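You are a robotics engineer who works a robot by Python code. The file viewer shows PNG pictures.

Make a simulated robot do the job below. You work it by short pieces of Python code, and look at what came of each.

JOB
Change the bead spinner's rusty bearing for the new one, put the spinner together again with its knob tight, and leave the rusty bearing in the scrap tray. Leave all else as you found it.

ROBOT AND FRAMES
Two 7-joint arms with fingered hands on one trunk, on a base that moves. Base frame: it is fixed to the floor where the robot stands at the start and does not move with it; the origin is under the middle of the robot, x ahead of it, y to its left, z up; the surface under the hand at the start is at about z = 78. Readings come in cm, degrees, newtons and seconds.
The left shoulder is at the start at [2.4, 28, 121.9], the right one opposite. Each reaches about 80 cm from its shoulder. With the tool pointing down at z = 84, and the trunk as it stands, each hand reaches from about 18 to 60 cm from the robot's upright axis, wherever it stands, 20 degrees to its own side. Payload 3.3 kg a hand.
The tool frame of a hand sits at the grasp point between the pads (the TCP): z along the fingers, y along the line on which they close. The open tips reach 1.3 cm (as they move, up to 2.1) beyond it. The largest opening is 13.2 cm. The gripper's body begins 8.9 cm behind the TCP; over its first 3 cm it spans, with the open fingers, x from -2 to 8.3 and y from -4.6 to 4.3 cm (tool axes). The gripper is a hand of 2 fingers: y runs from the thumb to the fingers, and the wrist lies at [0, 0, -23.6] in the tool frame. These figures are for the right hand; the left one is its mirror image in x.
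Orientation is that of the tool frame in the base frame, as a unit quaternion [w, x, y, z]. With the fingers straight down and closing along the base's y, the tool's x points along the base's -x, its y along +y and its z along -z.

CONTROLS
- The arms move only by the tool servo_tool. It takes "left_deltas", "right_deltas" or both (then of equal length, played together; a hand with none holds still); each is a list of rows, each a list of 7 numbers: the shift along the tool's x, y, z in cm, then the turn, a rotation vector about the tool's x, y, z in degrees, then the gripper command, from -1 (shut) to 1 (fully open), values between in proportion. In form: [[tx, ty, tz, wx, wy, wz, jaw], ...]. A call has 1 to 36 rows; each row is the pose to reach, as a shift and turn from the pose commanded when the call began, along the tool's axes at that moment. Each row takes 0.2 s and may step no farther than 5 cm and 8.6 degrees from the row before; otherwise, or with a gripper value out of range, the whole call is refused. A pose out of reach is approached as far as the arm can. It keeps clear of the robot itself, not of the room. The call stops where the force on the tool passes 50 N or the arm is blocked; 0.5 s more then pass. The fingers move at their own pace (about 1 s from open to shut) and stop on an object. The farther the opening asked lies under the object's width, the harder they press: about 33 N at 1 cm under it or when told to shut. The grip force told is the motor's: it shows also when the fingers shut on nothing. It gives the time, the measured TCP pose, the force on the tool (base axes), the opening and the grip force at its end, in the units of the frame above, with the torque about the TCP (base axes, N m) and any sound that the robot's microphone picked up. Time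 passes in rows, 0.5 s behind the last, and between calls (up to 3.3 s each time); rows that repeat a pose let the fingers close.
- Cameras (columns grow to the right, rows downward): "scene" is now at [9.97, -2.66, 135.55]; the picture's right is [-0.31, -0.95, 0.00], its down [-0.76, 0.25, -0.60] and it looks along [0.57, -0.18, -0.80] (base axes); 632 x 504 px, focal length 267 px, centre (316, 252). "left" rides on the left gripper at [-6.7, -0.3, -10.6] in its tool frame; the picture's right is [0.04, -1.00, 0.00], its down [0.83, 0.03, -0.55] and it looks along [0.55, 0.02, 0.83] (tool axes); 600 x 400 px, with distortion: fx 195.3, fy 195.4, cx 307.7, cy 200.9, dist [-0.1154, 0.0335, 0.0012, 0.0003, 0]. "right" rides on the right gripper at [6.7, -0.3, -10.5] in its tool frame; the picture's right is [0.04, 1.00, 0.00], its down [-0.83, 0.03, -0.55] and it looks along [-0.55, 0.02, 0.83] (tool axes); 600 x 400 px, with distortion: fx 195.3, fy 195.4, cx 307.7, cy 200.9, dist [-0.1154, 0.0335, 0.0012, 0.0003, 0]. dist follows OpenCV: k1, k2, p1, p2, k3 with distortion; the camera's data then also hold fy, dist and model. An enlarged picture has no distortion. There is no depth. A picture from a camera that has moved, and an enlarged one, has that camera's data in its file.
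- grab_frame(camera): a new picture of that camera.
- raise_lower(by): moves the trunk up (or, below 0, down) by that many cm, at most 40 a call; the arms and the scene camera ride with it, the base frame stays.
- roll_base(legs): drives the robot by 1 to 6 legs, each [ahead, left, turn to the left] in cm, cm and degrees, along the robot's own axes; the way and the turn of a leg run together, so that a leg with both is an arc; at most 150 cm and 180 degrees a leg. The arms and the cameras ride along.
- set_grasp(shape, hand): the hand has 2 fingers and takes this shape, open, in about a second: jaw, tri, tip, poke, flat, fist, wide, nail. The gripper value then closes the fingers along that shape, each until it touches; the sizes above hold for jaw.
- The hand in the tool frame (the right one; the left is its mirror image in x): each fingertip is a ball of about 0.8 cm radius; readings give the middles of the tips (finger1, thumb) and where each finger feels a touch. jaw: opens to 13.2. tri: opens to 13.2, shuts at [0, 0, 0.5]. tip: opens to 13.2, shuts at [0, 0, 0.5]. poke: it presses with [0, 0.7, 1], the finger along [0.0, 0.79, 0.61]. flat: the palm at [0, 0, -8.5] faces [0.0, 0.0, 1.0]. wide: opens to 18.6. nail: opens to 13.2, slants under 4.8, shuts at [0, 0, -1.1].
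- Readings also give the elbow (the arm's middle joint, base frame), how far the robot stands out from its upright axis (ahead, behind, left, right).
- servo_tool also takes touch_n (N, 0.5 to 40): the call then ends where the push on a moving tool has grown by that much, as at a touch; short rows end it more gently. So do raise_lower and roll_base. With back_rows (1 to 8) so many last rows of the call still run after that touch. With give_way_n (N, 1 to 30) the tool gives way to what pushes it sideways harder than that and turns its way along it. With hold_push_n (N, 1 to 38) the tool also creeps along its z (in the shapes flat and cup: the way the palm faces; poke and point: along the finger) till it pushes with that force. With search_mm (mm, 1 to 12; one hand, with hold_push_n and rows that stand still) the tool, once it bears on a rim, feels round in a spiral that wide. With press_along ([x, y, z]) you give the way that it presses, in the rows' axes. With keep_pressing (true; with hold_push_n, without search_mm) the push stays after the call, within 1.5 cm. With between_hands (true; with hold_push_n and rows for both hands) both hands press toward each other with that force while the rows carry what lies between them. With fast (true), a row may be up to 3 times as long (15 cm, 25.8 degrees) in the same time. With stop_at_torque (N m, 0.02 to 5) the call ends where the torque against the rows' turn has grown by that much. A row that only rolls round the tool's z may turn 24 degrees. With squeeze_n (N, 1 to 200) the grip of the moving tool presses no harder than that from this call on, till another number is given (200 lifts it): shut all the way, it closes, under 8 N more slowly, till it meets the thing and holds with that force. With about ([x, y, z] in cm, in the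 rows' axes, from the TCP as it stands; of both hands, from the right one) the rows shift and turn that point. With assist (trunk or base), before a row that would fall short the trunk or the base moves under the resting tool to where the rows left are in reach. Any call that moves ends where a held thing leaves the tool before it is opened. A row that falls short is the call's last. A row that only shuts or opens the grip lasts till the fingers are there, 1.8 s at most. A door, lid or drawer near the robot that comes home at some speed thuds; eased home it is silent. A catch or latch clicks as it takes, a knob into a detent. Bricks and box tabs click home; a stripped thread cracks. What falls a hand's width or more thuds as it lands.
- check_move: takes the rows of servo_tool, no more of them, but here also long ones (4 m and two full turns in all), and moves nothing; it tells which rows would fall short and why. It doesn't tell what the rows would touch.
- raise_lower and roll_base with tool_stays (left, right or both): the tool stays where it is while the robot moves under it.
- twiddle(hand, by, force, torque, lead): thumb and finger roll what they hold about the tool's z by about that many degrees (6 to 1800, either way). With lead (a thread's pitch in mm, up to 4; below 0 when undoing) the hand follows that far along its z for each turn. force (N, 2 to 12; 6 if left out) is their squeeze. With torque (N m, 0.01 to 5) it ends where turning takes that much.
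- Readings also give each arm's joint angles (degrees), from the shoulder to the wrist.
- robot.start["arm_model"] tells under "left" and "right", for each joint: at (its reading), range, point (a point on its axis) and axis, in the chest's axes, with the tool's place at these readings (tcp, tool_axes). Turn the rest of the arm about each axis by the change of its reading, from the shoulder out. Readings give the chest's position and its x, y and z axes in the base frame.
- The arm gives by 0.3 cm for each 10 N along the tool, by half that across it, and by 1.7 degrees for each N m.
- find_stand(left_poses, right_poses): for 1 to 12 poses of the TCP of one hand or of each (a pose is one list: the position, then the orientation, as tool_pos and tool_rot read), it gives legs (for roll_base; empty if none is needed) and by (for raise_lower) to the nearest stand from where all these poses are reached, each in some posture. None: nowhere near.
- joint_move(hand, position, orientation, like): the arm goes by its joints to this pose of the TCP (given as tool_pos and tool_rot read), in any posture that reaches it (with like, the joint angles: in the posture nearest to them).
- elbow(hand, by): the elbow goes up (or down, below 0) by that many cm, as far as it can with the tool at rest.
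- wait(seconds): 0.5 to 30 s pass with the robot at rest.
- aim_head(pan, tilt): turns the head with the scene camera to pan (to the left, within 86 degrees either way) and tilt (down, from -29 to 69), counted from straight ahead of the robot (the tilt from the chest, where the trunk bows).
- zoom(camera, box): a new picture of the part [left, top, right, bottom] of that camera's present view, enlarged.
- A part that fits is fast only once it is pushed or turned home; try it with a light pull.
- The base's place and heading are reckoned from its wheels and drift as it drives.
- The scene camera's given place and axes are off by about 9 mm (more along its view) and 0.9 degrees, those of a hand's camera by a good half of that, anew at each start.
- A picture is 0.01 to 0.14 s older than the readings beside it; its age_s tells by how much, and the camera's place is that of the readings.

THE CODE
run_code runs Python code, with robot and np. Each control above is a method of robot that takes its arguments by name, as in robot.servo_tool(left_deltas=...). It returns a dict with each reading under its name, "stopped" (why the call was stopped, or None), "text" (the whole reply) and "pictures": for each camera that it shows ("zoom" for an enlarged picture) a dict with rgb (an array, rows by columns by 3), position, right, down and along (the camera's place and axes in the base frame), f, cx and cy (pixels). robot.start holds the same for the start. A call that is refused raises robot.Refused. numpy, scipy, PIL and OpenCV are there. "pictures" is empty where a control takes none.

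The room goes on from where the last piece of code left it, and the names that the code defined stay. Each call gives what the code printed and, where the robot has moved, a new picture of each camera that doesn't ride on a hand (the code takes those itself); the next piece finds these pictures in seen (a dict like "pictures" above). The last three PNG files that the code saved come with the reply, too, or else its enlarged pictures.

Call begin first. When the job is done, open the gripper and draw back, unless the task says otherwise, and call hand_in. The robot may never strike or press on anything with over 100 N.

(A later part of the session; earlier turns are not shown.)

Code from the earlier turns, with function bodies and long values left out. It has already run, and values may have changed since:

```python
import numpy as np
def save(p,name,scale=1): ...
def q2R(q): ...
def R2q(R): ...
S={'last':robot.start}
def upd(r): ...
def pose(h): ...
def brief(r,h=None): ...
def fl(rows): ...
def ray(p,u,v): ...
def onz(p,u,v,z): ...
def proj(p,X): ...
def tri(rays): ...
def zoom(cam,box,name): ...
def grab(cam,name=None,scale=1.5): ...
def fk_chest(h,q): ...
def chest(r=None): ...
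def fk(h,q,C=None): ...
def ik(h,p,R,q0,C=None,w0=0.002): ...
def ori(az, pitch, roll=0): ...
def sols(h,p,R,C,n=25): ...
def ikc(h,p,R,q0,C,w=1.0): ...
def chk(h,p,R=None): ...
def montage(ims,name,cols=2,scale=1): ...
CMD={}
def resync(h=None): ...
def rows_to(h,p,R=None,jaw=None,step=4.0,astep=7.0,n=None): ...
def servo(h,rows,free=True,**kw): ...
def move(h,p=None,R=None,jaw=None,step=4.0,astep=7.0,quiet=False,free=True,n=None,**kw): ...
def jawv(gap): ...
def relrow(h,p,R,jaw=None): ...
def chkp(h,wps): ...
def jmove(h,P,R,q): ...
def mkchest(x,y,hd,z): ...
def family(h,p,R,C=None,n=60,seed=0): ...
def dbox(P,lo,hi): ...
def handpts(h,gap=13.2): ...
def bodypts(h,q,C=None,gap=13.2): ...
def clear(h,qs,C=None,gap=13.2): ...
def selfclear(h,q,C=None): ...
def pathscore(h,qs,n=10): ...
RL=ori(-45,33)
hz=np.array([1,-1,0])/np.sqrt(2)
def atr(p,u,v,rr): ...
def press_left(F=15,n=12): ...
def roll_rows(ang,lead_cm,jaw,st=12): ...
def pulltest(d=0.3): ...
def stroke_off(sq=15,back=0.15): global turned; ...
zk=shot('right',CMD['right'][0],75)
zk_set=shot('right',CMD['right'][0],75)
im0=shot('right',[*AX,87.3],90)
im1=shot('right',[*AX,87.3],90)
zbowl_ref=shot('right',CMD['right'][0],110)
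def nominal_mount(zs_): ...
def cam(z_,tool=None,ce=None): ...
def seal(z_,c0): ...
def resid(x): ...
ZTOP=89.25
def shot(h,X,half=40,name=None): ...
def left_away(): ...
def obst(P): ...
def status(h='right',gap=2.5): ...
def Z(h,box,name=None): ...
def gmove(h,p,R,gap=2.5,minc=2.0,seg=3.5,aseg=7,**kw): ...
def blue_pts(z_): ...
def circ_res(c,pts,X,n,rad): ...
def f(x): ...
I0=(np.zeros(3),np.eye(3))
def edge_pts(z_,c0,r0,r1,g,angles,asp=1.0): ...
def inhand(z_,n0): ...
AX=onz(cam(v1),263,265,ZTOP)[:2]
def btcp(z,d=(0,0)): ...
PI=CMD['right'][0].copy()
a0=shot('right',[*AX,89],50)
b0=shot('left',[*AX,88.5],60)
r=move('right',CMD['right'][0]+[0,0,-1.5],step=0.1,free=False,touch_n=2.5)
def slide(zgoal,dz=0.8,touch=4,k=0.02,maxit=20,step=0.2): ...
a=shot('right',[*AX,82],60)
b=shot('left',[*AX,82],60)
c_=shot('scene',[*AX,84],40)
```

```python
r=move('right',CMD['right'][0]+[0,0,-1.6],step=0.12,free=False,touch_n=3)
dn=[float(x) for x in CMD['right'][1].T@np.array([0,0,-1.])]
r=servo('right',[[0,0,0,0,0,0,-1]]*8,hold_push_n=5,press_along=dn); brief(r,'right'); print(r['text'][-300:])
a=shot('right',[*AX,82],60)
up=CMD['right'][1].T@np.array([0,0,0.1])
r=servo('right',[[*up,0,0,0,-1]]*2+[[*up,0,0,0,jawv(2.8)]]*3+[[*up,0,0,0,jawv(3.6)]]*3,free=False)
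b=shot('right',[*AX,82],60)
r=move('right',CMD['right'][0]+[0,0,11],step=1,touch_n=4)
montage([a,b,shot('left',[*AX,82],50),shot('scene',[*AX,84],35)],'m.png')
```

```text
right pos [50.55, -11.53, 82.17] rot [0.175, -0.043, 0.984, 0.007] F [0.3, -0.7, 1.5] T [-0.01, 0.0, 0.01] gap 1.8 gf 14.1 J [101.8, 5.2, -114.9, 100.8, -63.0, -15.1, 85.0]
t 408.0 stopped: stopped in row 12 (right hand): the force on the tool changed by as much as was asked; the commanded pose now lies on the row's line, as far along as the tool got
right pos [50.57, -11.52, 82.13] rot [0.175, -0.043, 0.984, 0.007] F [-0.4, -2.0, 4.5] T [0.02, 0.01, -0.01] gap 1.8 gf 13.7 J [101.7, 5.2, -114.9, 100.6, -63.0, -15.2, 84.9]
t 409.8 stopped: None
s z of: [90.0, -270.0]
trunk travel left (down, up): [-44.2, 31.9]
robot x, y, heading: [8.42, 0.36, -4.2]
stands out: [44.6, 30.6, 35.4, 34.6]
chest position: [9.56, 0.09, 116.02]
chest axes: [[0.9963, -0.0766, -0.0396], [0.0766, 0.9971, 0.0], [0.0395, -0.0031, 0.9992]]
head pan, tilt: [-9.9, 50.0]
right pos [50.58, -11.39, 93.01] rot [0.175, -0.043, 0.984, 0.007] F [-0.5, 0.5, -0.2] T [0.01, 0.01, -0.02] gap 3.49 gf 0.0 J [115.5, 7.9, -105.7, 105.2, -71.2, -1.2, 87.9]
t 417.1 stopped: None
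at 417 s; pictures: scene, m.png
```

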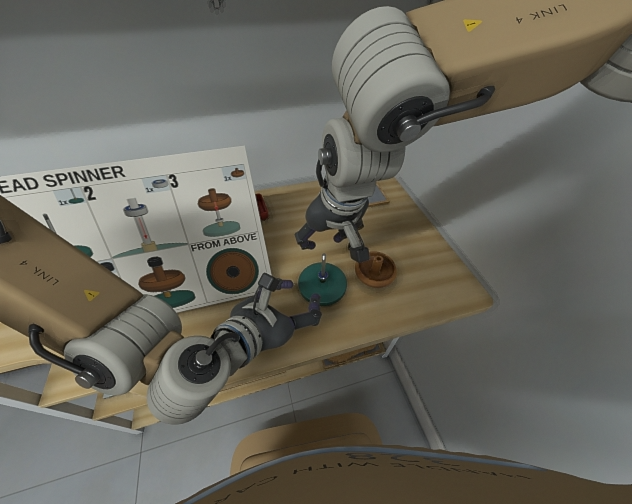

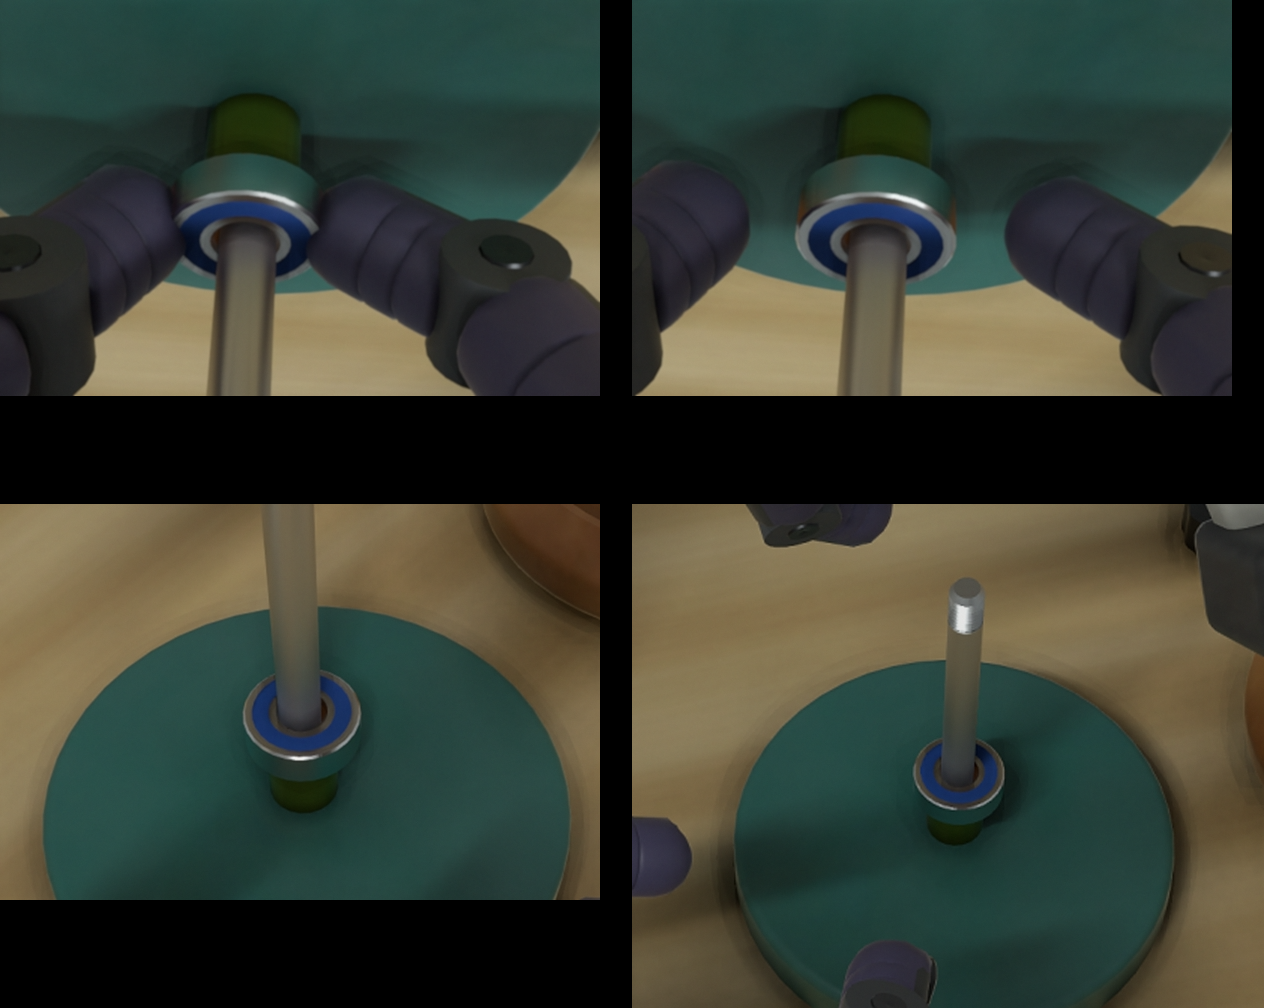

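```python
V3=[]
for ro in (0,-90,-180):
    r=move('right',[*AX,93.5],ori(0,90,ro),jaw=jawv(4.5),quiet=True); r=move('right',quiet=True,n=2); V3.append(shot('right',[*AX,86],55))
r=move('right',[*AX,94],ori(0,90,-90),quiet=True); r=move('right',[*AX,94],ori(0,90,0),quiet=True)
ok=gmove('right',[50.45,-24.05,93],ori(0,90,0),gap=4.5,minc=1.5)
r=move('right',[50.45,-24.05,87.5],step=2,quiet=True); r=move('right',quiet=True,n=2); status(gap=4.5)
vb=shot('right',[50.45,-24.05,83],55)
montage(V3+[vb],'m.png')
for v in V3: print(proj(cam(v),[*AX,ZTOP]),proj(cam(v),[*AX,82.05]))
print(proj(cam(vb),[50.45,-24.05,84.05]))
```

```text
base [8.42, 0.36, -4.2] tcp [50.47, -24.21, 92.91] elbow [34.22, -37.36, 127.83] {'spinner': (8.0, 2), 'wall': (4.0, 17)} gap 4.47 None
  base [8.42, 0.36, -4.2] tcp [50.3, -23.93, 87.56] elbow [35.39, -37.1, 125.06] {'spinner': (5.7, 4), 'wall': (3.8, 17)} gap 4.47 None
[255.72718263 310.34170757] [267.7725596  171.92148963]
[250.97987035 299.16470981] [261.99083814 158.9852344 ]
[250.15962042 302.46605828] [260.93050782 162.71813191]
[250.57107567 256.31207289]
at 438 s; pictures: scene, m.png
```

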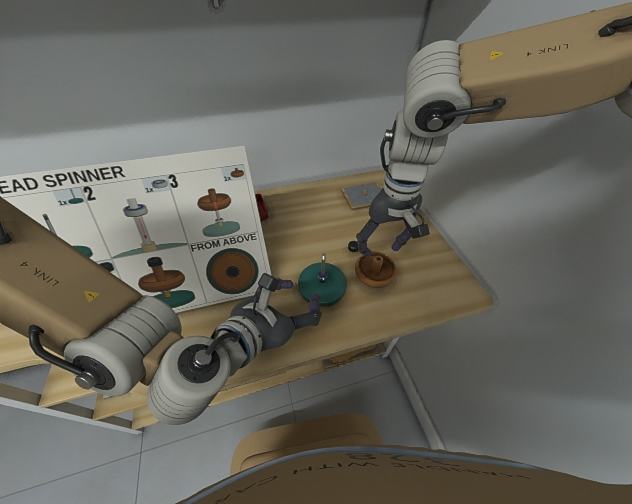

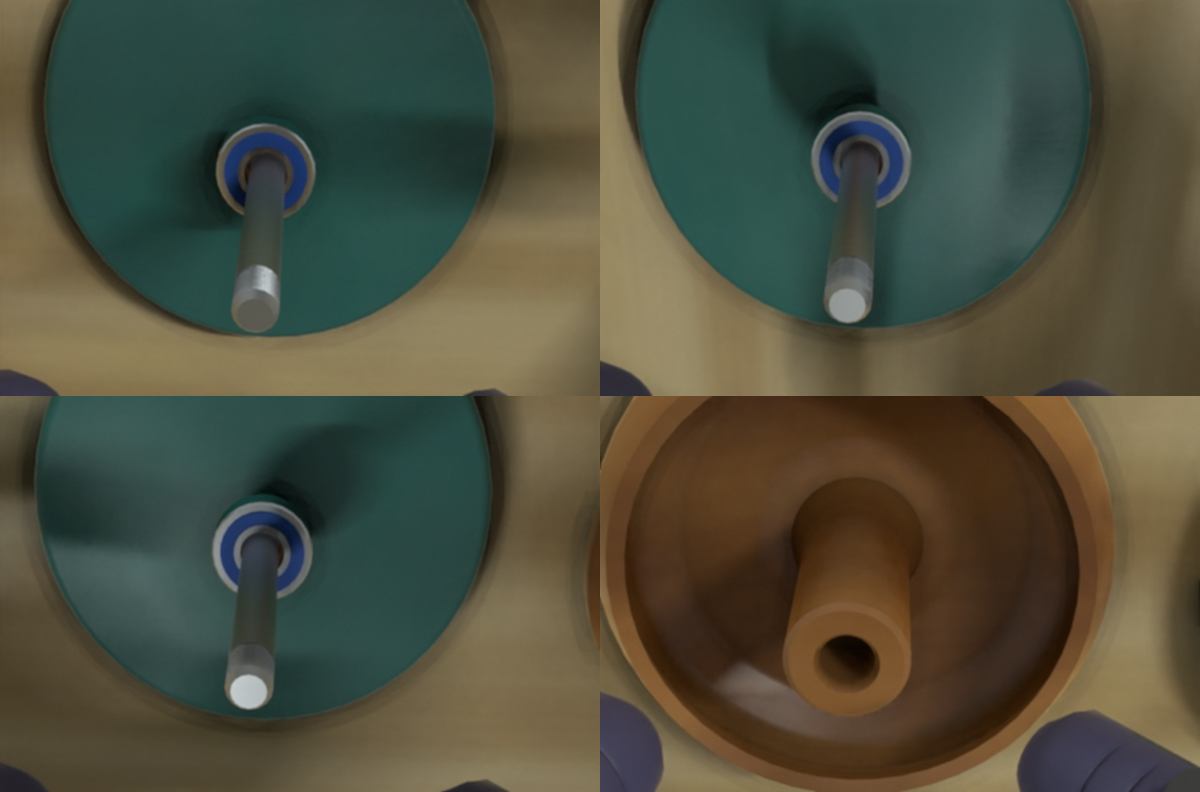

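```python
A3=np.array([onz(cam(v),*t,ZTOP) for v,t in zip(V3,[(254,314),(247,305),(248,295)])]); print(A3.round(2)); AX=A3.mean(0)[:2]; print(AX)
c=cam(im1,tool=I0); 
for zz in (-0.5,-0.8,-1.1): print('stem top in tool',onz(c,261,227,zz).round(2))
for zz in (84.05,84.3): print(onz(cam(vb),246,267,zz).round(2))
BP=onz(cam(vb),246,267,84.2)[:2]
r=move('right',[*BP,83.35],step=0.7,touch_n=3,jaw=jawv(3.6))
g0=shot('right',CMD['right'][0],90); print('now in tool',onz(cam(g0,tool=I0),300,200,-0.8))
montage([im0,g0],'m.png'); print(im0['cx'],im0['cy'],g0['cx'],g0['cy'])
```

```text
[[ 50.66 -11.46  89.25]
 [ 50.66 -11.32  89.25]
 [ 50.73 -11.39  89.25]]
[ 50.68287843 -11.39137801]
stem top in tool [-0.11 -0.15 -0.5 ]
stem top in tool [ 0.1  -0.14 -0.8 ]
stem top in tool [ 0.31 -0.12 -1.1 ]
[ 50.64 -24.12  84.05]
[ 50.51 -24.11  84.3 ]
right pos [50.59, -24.06, 83.34] rot [0.0, 0.001, 1.0, 0.0] F [1.0, 0.0, 0.1] T [0.02, -0.02, -0.02] gap 3.59 gf 0.2 J [107.6, 17.9, -123.5, 87.6, -61.9, 15.7, 65.0]
t 439.5 stopped: None
now in tool [ 0.84767408  0.7526239  -0.8       ]
309.4 207.9 299.0 211.3
at 440 s; pictures: scene, m.png
```

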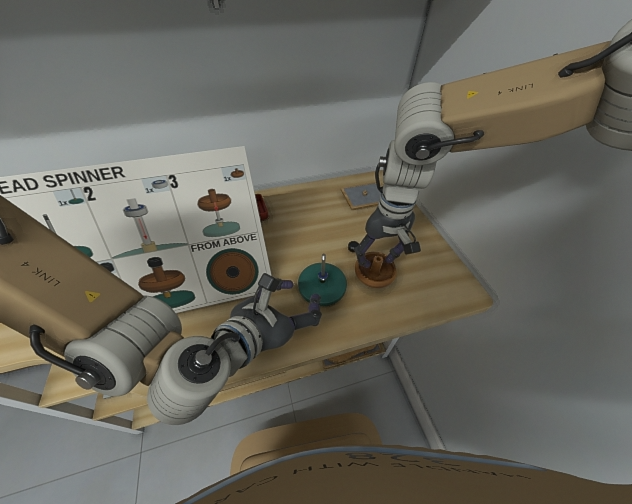

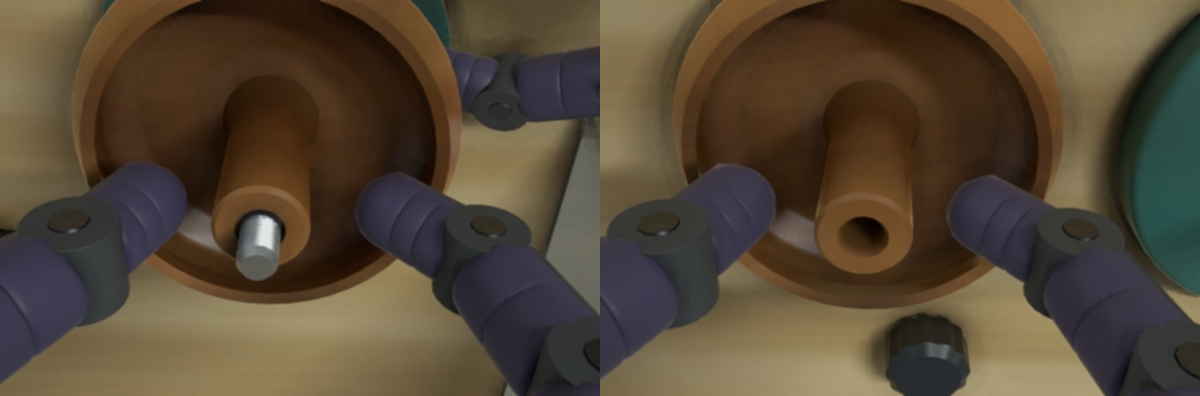

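```python
servo('right',[[-0.05,0,0,0,0,0,jawv(2.5)]]*3,free=False)
r=servo('right',[[0,0,0,0,0,0,-1]]*5,free=False,squeeze_n=28); brief(r,'right'); print(r.get('right_touch'),r['right_fingertips'])
r=move('right',CMD['right'][0]+[0,0,2],step=0.5,quiet=True)
ok=gmove('right',[*BP,92],ori(0,90,0),minc=1.0)
ok=ok and gmove('right',[50.6,-22,97],ori(0,90,0),minc=1.0)
ok=ok and gmove('right',[*AX,97],ori(0,90,0),seg=2.5)
r=move('right',[*AX,95.6],step=0.4,touch_n=2.5)
zb=shot('right',CMD['right'][0],110)
montage([zbowl_ref,zb,shot('left',[*AX,90],150),shot('scene',[*AX,90],50)],'m.png'); print(zbowl_ref['cx'],zbowl_ref['cy'],zb['cx'],zb['cy'])
```

```text
right pos [50.74, -24.08, 83.24] rot [0.001, 0.001, 1.0, 0.001] F [-0.7, -0.4, 0.0] T [0.0, 0.05, 0.0] gap 1.56 gf 27.9 J [107.4, 17.8, -123.5, 87.4, -61.8, 15.6, 65.0]
t 442.3 stopped: None
[[-0.01, 1.16, 0.42], [-0.03, -0.78, 0.38]] [[-0.04, 1.54, 0.49], [0.03, -1.33, 0.36]]
  base [8.42, 0.36, -4.2] tcp [50.51, -24.07, 92.02] elbow [34.49, -37.08, 127.43] {'spinner': (8.4, 2), 'wall': (4.0, 17)} gap 1.56 None
  base [8.42, 0.36, -4.2] tcp [50.61, -22.03, 97.15] elbow [33.57, -34.85, 130.38] {'wall': (5.9, 17)} gap 1.59 None
  base [8.42, 0.36, -4.2] tcp [50.84, -11.23, 96.97] elbow [34.58, -26.15, 129.58] {'spinner': (6.9, 1)} gap 1.59 None
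right pos [50.69, -11.55, 95.49] rot [0.0, 0.001, 1.0, 0.0] F [-0.5, 0.1, -0.3] T [0.02, -0.01, 0.0] gap 1.59 gf 28.6 J [120.7, -2.0, -115.2, 75.7, -71.7, 33.9, 72.5]
t 453.5 stopped: None
302.1 207.6 296.3 210.5
at 454 s; pictures: scene, m.png
```

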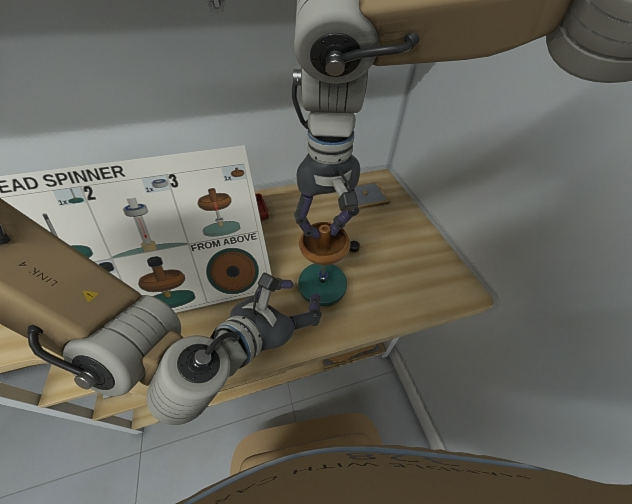

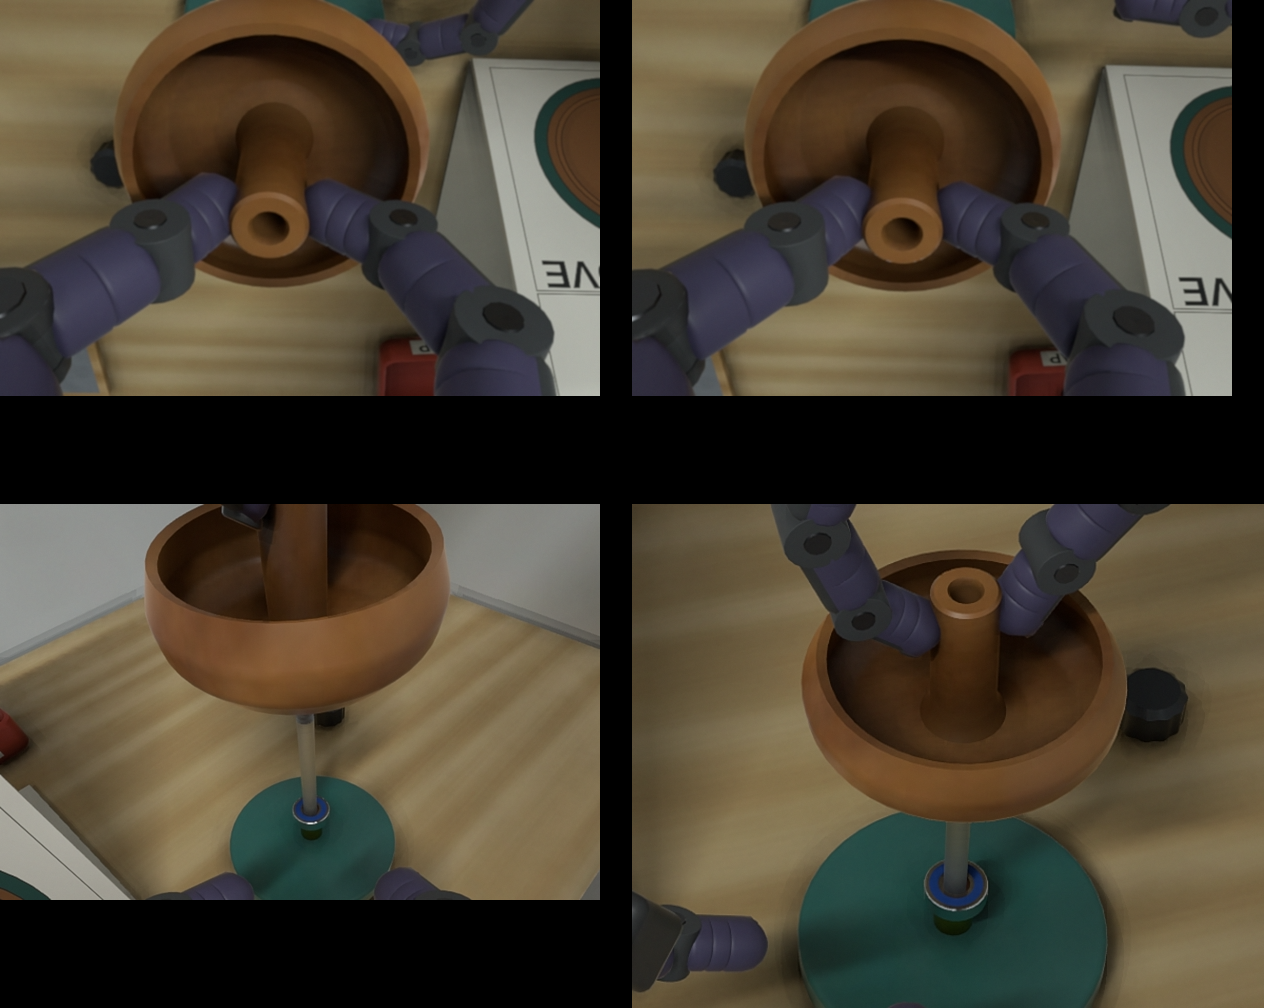

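```python
r=move('right',CMD['right'][0]+[0,0,-2.6],step=0.12,free=False,touch_n=2.5); print(CMD['right'][0])
r=servo('right',[[0,0,0,0,0,0,-1]]*3,free=False); brief(r,'right')
montage([shot('right',CMD['right'][0],110),shot('left',[*AX,88],150),shot('scene',[*AX,88],50)],'m.png')
```

```text
right pos [50.7, -11.51, 93.09] rot [-0.001, 0.001, 1.0, 0.001] F [0.8, 0.4, 0.0] T [0.02, -0.02, 0.0] gap 1.59 gf 28.0 J [118.3, -1.9, -117.4, 77.3, -68.0, 31.5, 74.7]
t 458.4 stopped: None
[ 50.68376863 -11.41120576  92.98625   ]
right pos [50.73, -11.47, 93.05] rot [-0.001, 0.001, 1.0, 0.0] F [-0.4, -0.2, 0.1] T [-0.04, 0.0, 0.01] gap 1.59 gf 28.1 J [118.3, -2.0, -117.4, 77.2, -68.0, 31.5, 74.7]
t 459.1 stopped: None
at 459 s; pictures: scene, m.png
```

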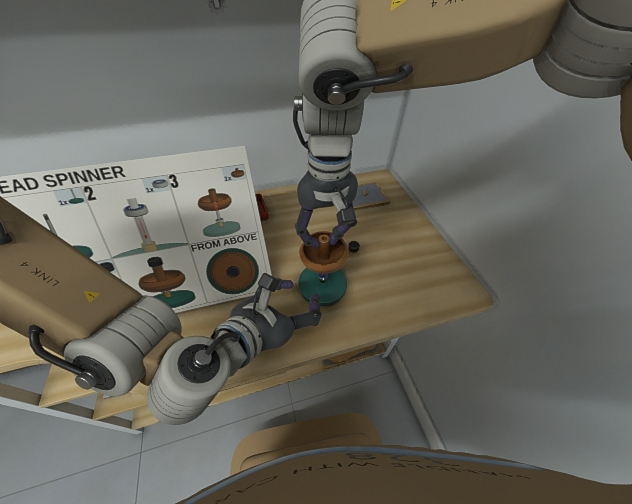

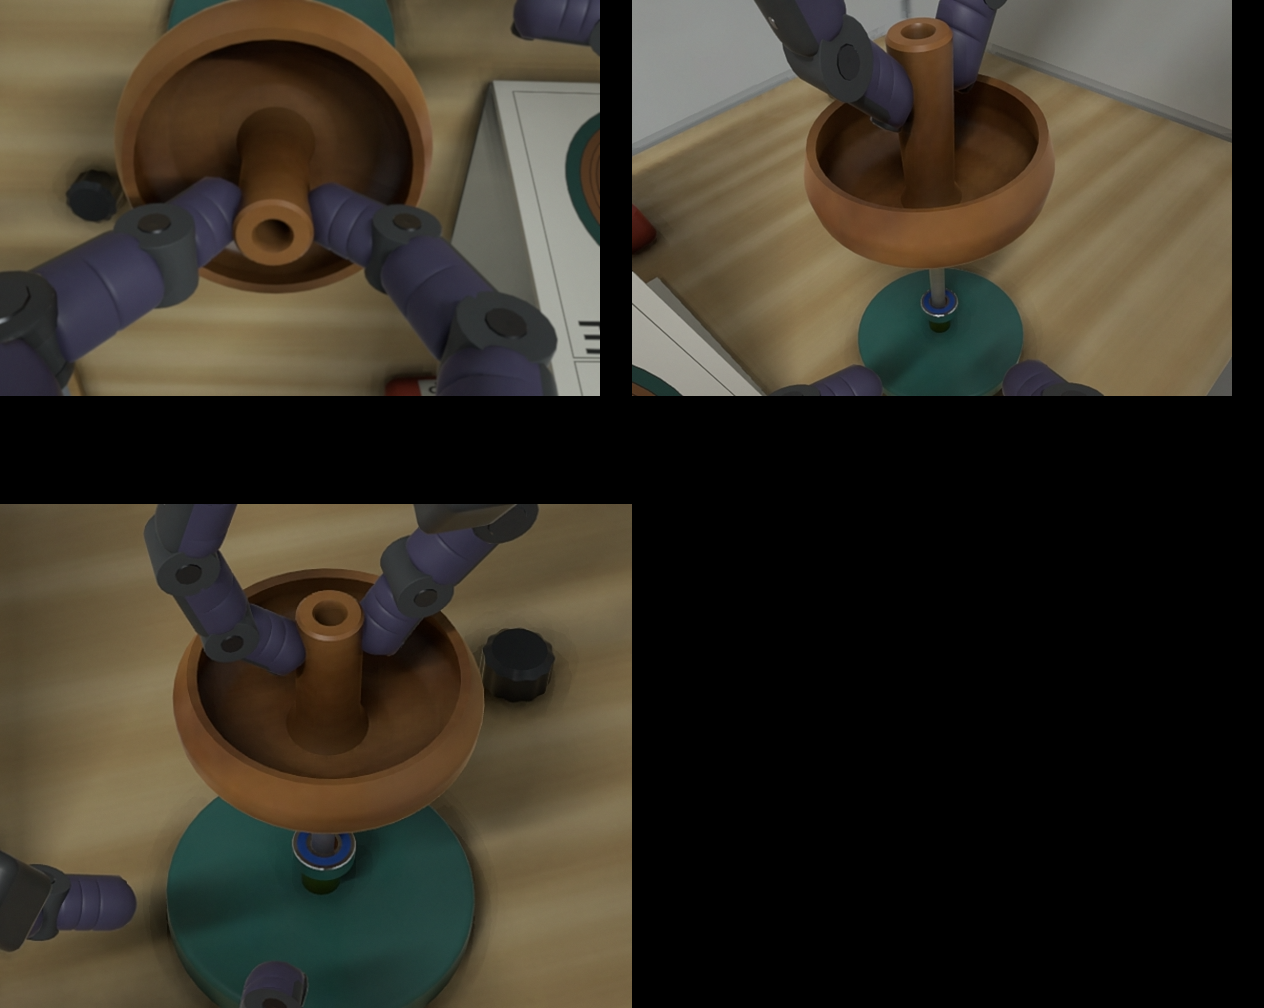

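```python
slide(88.0,dz=1.0)
r=move('right',CMD['right'][0]+[0,0,-1.4],step=0.12,free=False,touch_n=3)
r=servo('right',[[0,0,0,0,0,0,-1]]*6,hold_push_n=4); brief(r,'right')
a=shot('right',CMD['right'][0],90)
montage([im1,a,shot('left',[*AX,86],110),shot('scene',[*AX,86],50)],'m.png')
```

```text
[50.62, -11.49, 91.83] [0.3, 0.1, -0.2] 1.59 
[50.65, -11.52, 91.0] [0.5, -0.3, -1.7] 1.59 
[50.72, -11.35, 90.01] [1.2, -1.0, 0.0] 1.56 
[50.81, -11.36, 88.93] [0.4, -1.6, -0.1] 1.53 
[50.75, -11.56, 88.11] [-0.1, 0.6, -0.8] 1.5 
right pos [50.79, -11.51, 87.09] rot [-0.001, 0.0, 1.0, 0.0] F [-0.3, 0.9, 1.3] T [0.05, 0.0, 0.0] gap 1.51 gf 27.4 J [110.5, -2.0, -119.1, 77.2, -64.6, 24.3, 75.6]
t 472.4 stopped: stopped in row 10 (right hand): the force on the tool changed by as much as was asked; the commanded pose now lies on the row's line, as far along as the tool got
right pos [50.78, -11.5, 87.07] rot [0.0, 0.001, 1.0, 0.0] F [0.2, -0.4, 3.7] T [0.0, -0.01, 0.0] gap 1.54 gf 28.4 J [110.5, -2.0, -119.1, 77.2, -64.6, 24.2, 75.7]
t 473.8 stopped: None
at 474 s; pictures: scene, m.png
```

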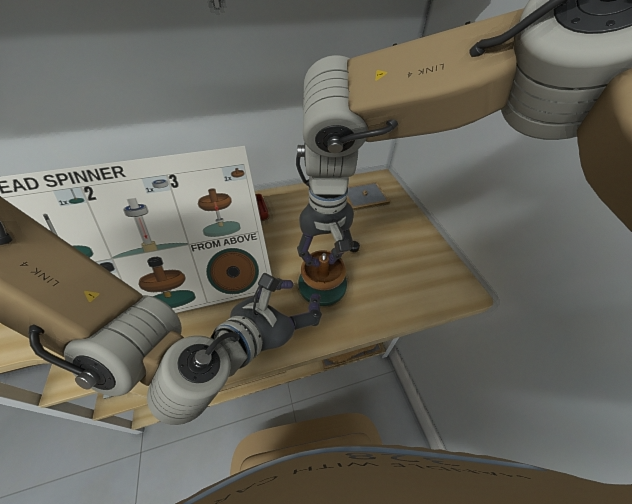

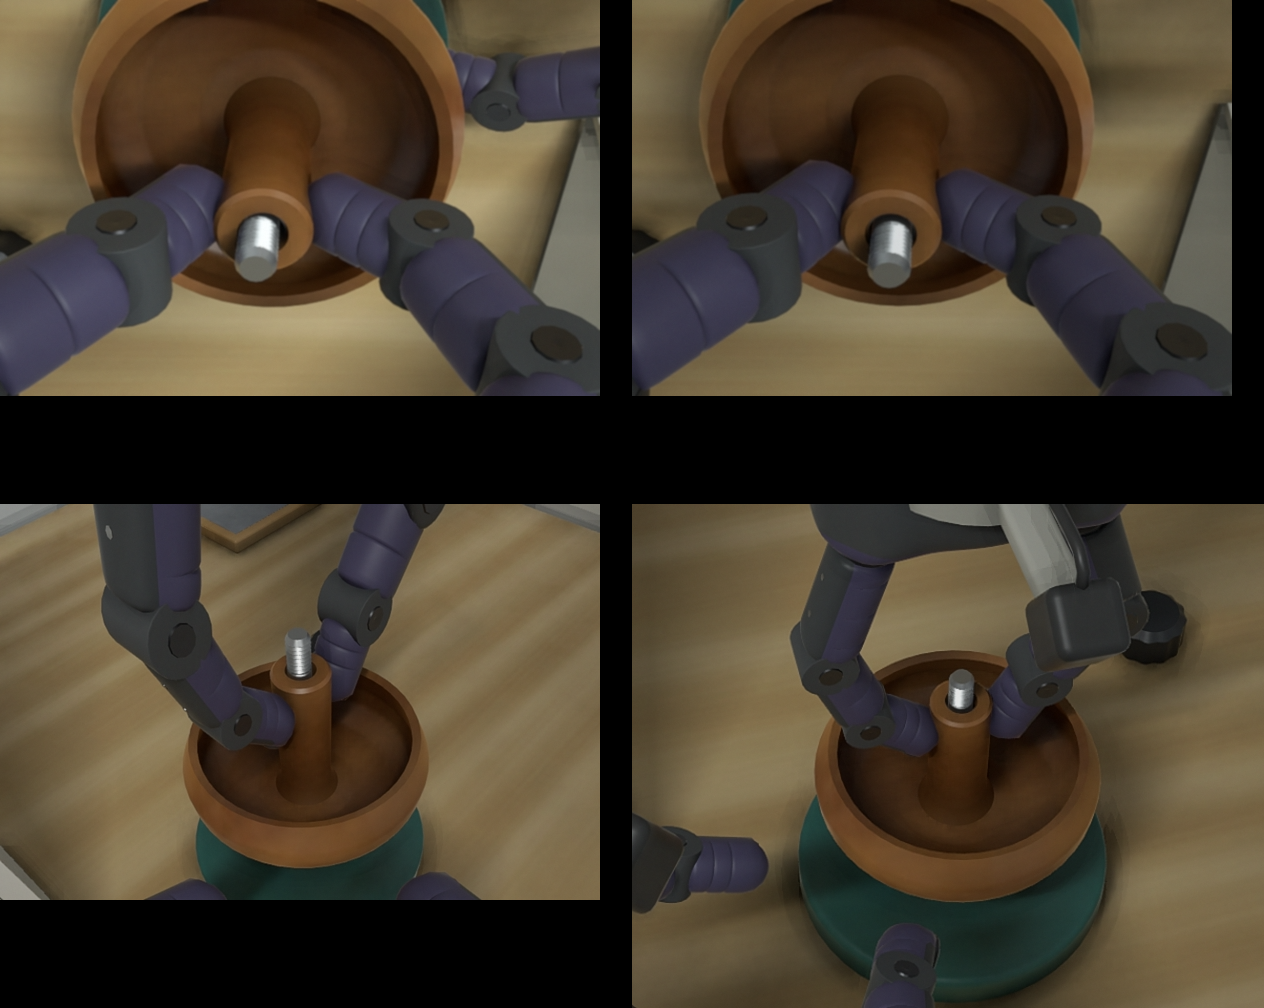

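```python
r=servo('right',[[0,0,-0.1,0,0,0,-1]]*2+[[0,0,-0.1,0,0,0,jawv(2.5)]]*3+[[0,0,-0.1,0,0,0,jawv(4.2)]]*3,free=False)
r=move('right',CMD['right'][0]+[0,0,6],step=1,touch_n=4,quiet=True)
r=move('right',[*AX,93.5],ori(0,90,0),quiet=True); vs=shot('right',[*AX,88],55)
KP=np.array([59.2,-21.95])
ok=gmove('right',[57,-21,92],ori(0,90,0),gap=4.2)
ok=ok and gmove('right',[*KP,83],ori(0,90,0),gap=4.2)
r=move('right',quiet=True,n=2); vk=shot('right',[*KP,79.7],55)
montage([vs,vk,zk_set,zk],'m.png'); print(proj(cam(vs),[*AX,ZTOP]),proj(cam(vk),[*KP,79.85]))
for z_ in (zk_set,zk): print(z_['cx'],z_['cy'],z_['f'])
```

```text
base [8.42, 0.36, -4.2] tcp [56.98, -20.9, 92.08] elbow [36.72, -28.76, 125.63] {'spinner': (7.3, 2)} gap 4.28 None
  base [8.42, 0.36, -4.2] tcp [59.22, -21.99, 82.88] elbow [38.09, -26.82, 118.15] {'spinner': (5.6, 0)} gap 4.28 None
[249.85825208 255.43290523] [241.50028578 230.78834892]
315.2 205.7 752.9
311.1 209.8 752.9
at 487 s; pictures: scene, m.png
```

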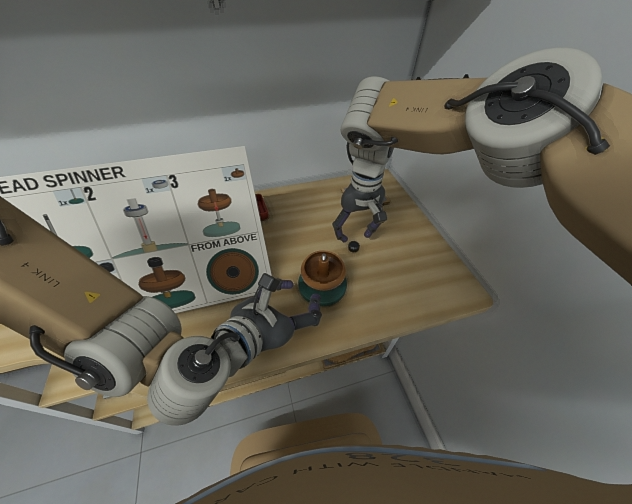

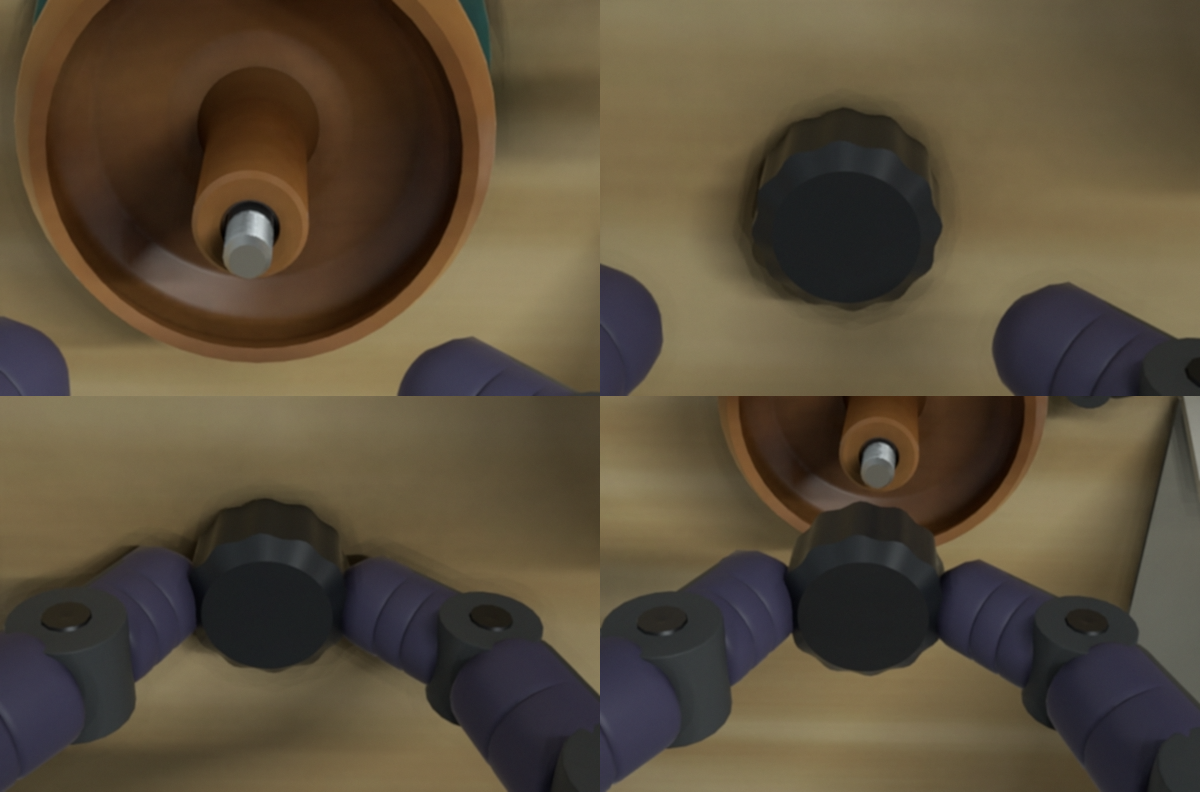

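```python
print('ref in tool',[onz(cam(zk_set,tool=I0),266,217,zz).round(2) for zz in (-0.4,-0.2,0)])
KP=onz(cam(vk),246,237,79.9)[:2]; print(KP)
r=move('right',[*KP,79.75],step=0.5,touch_n=2.5,jaw=jawv(3.8))
k0=shot('right',CMD['right'][0],75); print(k0['cx'],k0['cy'])
montage([zk_set,k0],'m.png')
```

```text
ref in tool [array([ 0.06, -0.07, -0.4 ]), array([-0.07, -0.08, -0.2 ]), array([-0.21, -0.09,  0.  ])]
[ 59.27709816 -21.87832446]
right pos [59.28, -21.68, 79.77] rot [0.001, -0.003, 1.0, -0.001] F [-0.2, 0.3, 0.2] T [-0.03, 0.01, 0.0] gap 3.66 gf 0.1 J [95.2, -4.1, -135.1, 39.0, -59.9, 35.6, 47.0]
t 488.4 stopped: None
298.9 217.8
at 488 s; pictures: scene, m.png
```

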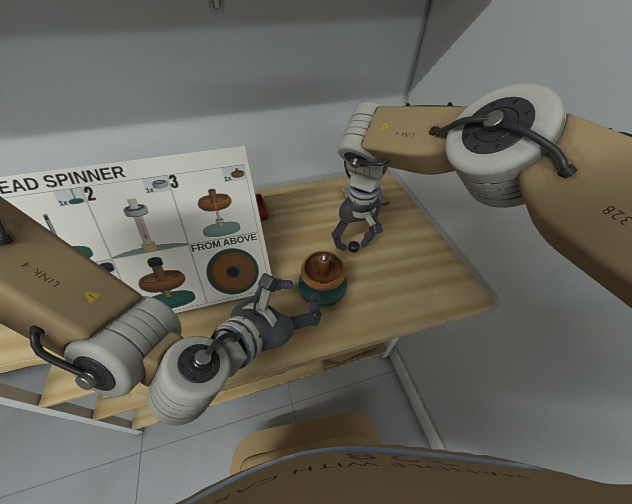

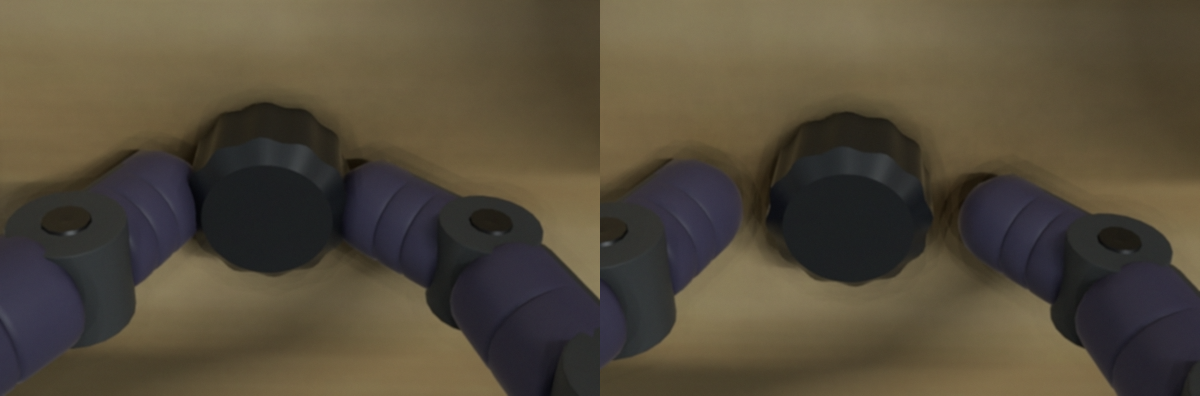

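```python
servo('right',[[0,0,0,0,0,0,jawv(3.0)]]*3,free=False)
r=servo('right',[[0,0,0,0,0,0,-1]]*5,free=False,squeeze_n=20); brief(r,'right'); print(r.get('right_touch'),r['right_fingertips'])
r=move('right',CMD['right'][0]+[0,0,2],step=0.5,quiet=True)
ok=gmove('right',[57,-21,93],ori(0,90,0))
AX=np.array([50.72,-11.42])
ok=ok and gmove('right',[*AX,94],ori(0,90,0))
r=move('right',[*AX,93],ori(0,90,-100),quiet=True); r=move('right',[*AX,93],ori(0,90,-200),quiet=True)
r=move('right',[*AX,91.7],step=0.3,touch_n=2.5)
a=shot('right',[*AX,90],60); b=shot('left',[*AX,89.5],60); c_=shot('scene',[*AX,89.5],25)
montage([a,b,c_],'m.png')
```

```text
right pos [59.29, -21.71, 79.79] rot [0.001, -0.003, 1.0, -0.001] F [0.3, -0.3, 0.5] T [0.01, -0.04, 0.04] gap 2.35 gf 19.6 J [95.3, -4.1, -135.0, 39.1, -59.9, 35.5, 47.0]
t 491.2 stopped: None
[[0.02, 1.48, 0.53], [0.02, -1.19, 0.37]] [[0.01, 1.91, 0.48], [-0.01, -1.77, 0.41]]
  base [8.42, 0.36, -4.2] tcp [56.99, -20.98, 93.03] elbow [36.51, -28.49, 125.52] {'spinner': (8.4, 2), 'shelf': (8.5, 14)} gap 2.35 None
  base [8.42, 0.36, -4.2] tcp [50.67, -11.46, 93.87] elbow [35.92, -26.88, 127.74] {'spinner': (3.9, 1)} gap 2.27 None
right pos [50.65, -11.41, 91.79] rot [0.001, 0.984, 0.176, -0.002] F [-0.1, 0.7, 0.1] T [-0.02, -0.01, -0.01] gap 2.23 gf 19.9 J [122.4, -4.6, -128.1, 81.0, -54.0, 35.8, -117.7]
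t 507.8 stopped: None
at 508 s; pictures: scene, m.png
```

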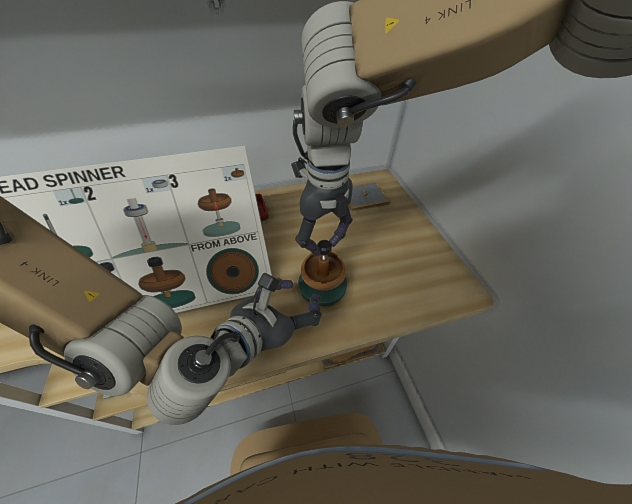

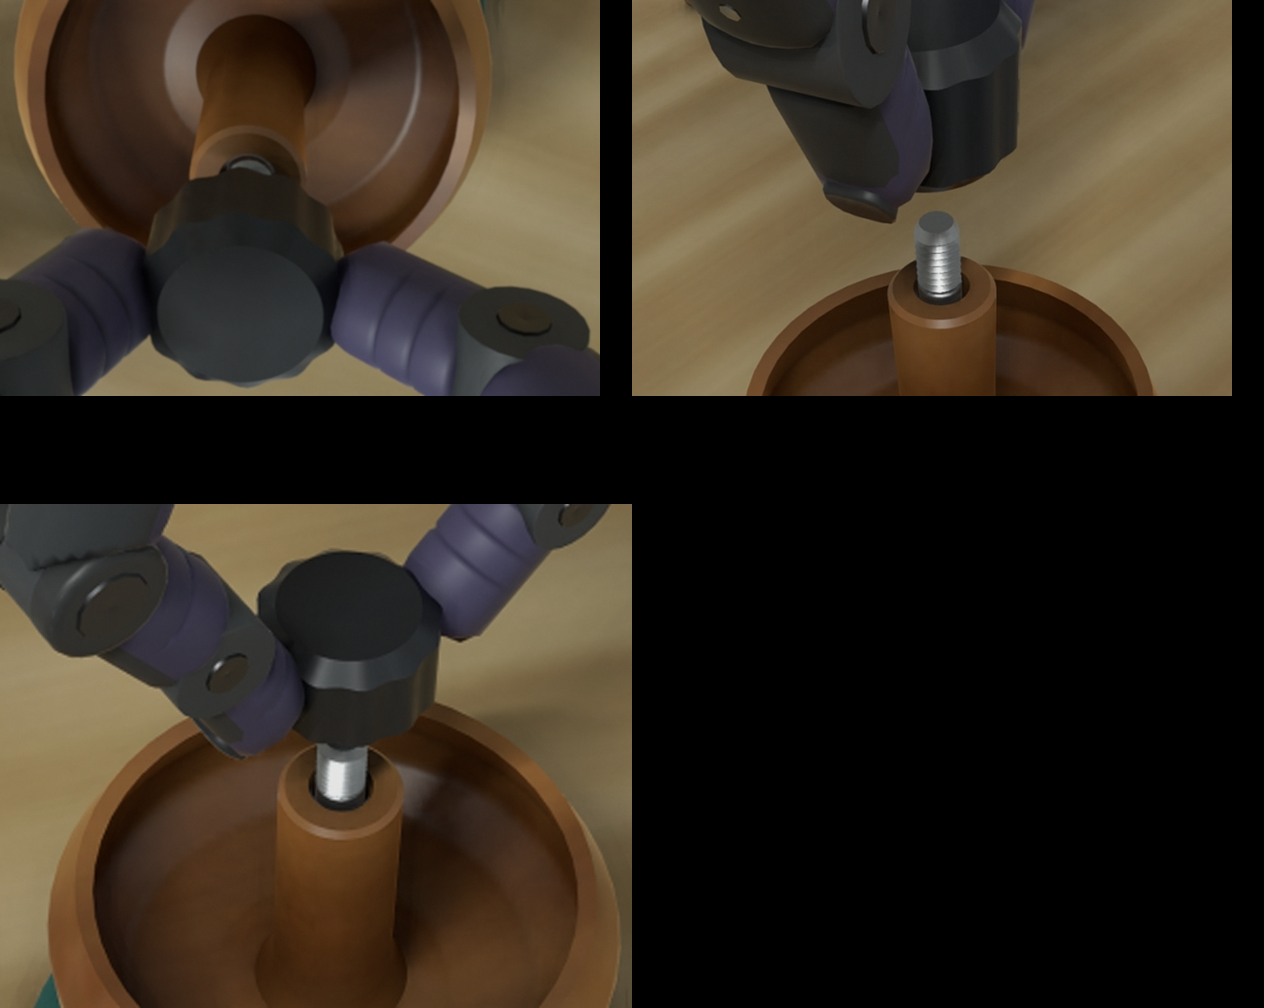

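```python
HL=np.array([*AX,80.8])-hz*4.1
r=move('left',HL-hz*4.5+[0,0,4],RL,step=1.5,quiet=True,jaw=jawv(4.0))
r=move('left',HL-hz*3+[0,0,0.6],RL,step=1.0,touch_n=4,quiet=True)
r=move('left',HL+[0,0,0.5],RL,step=0.6,touch_n=3)
r=move('left',HL+[0,0,-1.2],RL,step=0.2,touch_n=3)
r=press_left(15)
r=move('right',CMD['right'][0]+[0,0,-2.0],step=0.1,free=False,touch_n=2.5)
r=servo('right',[[0,0,0,0,0,0,-1]]*6,hold_push_n=3); brief(r,'right')
a=shot('right',[*AX,90],60); b=shot('left',[*AX,88],60); c_=shot('scene',[*AX,89],25)
montage([a,b,c_,shot('scene',[*AX,84],55)],'m.png')
```

```text
left pos [47.84, -8.55, 81.23] rot [0.44, 0.335, 0.813, -0.184] F [-0.7, -0.7, -0.5] T [-0.01, 0.0, 0.01] gap 3.8 gf 0.1 J [87.8, 0.8, -134.4, 108.9, 4.3, -61.0, -154.2]
t 512.5 stopped: None
left pos [47.89, -8.69, 80.68] rot [0.441, 0.335, 0.813, -0.182] F [0.8, 0.2, 0.8] T [0.0, -0.03, 0.02] gap 3.86 gf 0.2 J [87.4, -0.1, -136.1, 107.8, 6.4, -60.8, -154.8]
t 514.2 stopped: stopped in row 6 (left hand): the force on the tool changed by as much as was asked; the commanded pose now lies on the row's line, as far along as the tool got
left pos [47.89, -8.69, 80.64] rot [0.448, 0.333, 0.81, -0.18] F [-1.9, 2.4, 17.4] T [0.17, -0.34, 0.06] gap 3.85 gf 0.0 J [87.2, -0.8, -137.0, 107.3, 7.8, -61.6, -155.3]
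t 516.9 stopped: None
[[0.48, 2.67, 1.44], [0.51, -3.19, 1.41]] [[0.06, 2.81, 0.6], [-0.04, -2.97, 0.49]]
right pos [50.6, -11.43, 89.78] rot [0.001, 0.984, 0.176, -0.002] F [0.2, 0.4, -1.5] T [0.02, 0.01, -0.06] gap 2.22 gf 20.0 J [119.9, -4.7, -128.8, 81.0, -53.0, 33.4, -117.4]
t 521.5 stopped: stopped in row 20 (right hand): the force on the tool changed by as much as was asked; the commanded pose now lies on the row's line, as far along as the tool got
right pos [50.6, -11.42, 89.73] rot [0.001, 0.985, 0.175, -0.002] F [0.1, 0.6, 3.8] T [0.0, 0.01, -0.02] gap 2.26 gf 20.6 J [119.8, -4.7, -128.9, 80.9, -52.9, 33.3, -117.4]
t 522.9 stopped: None
at 523 s; pictures: scene, m.png
```

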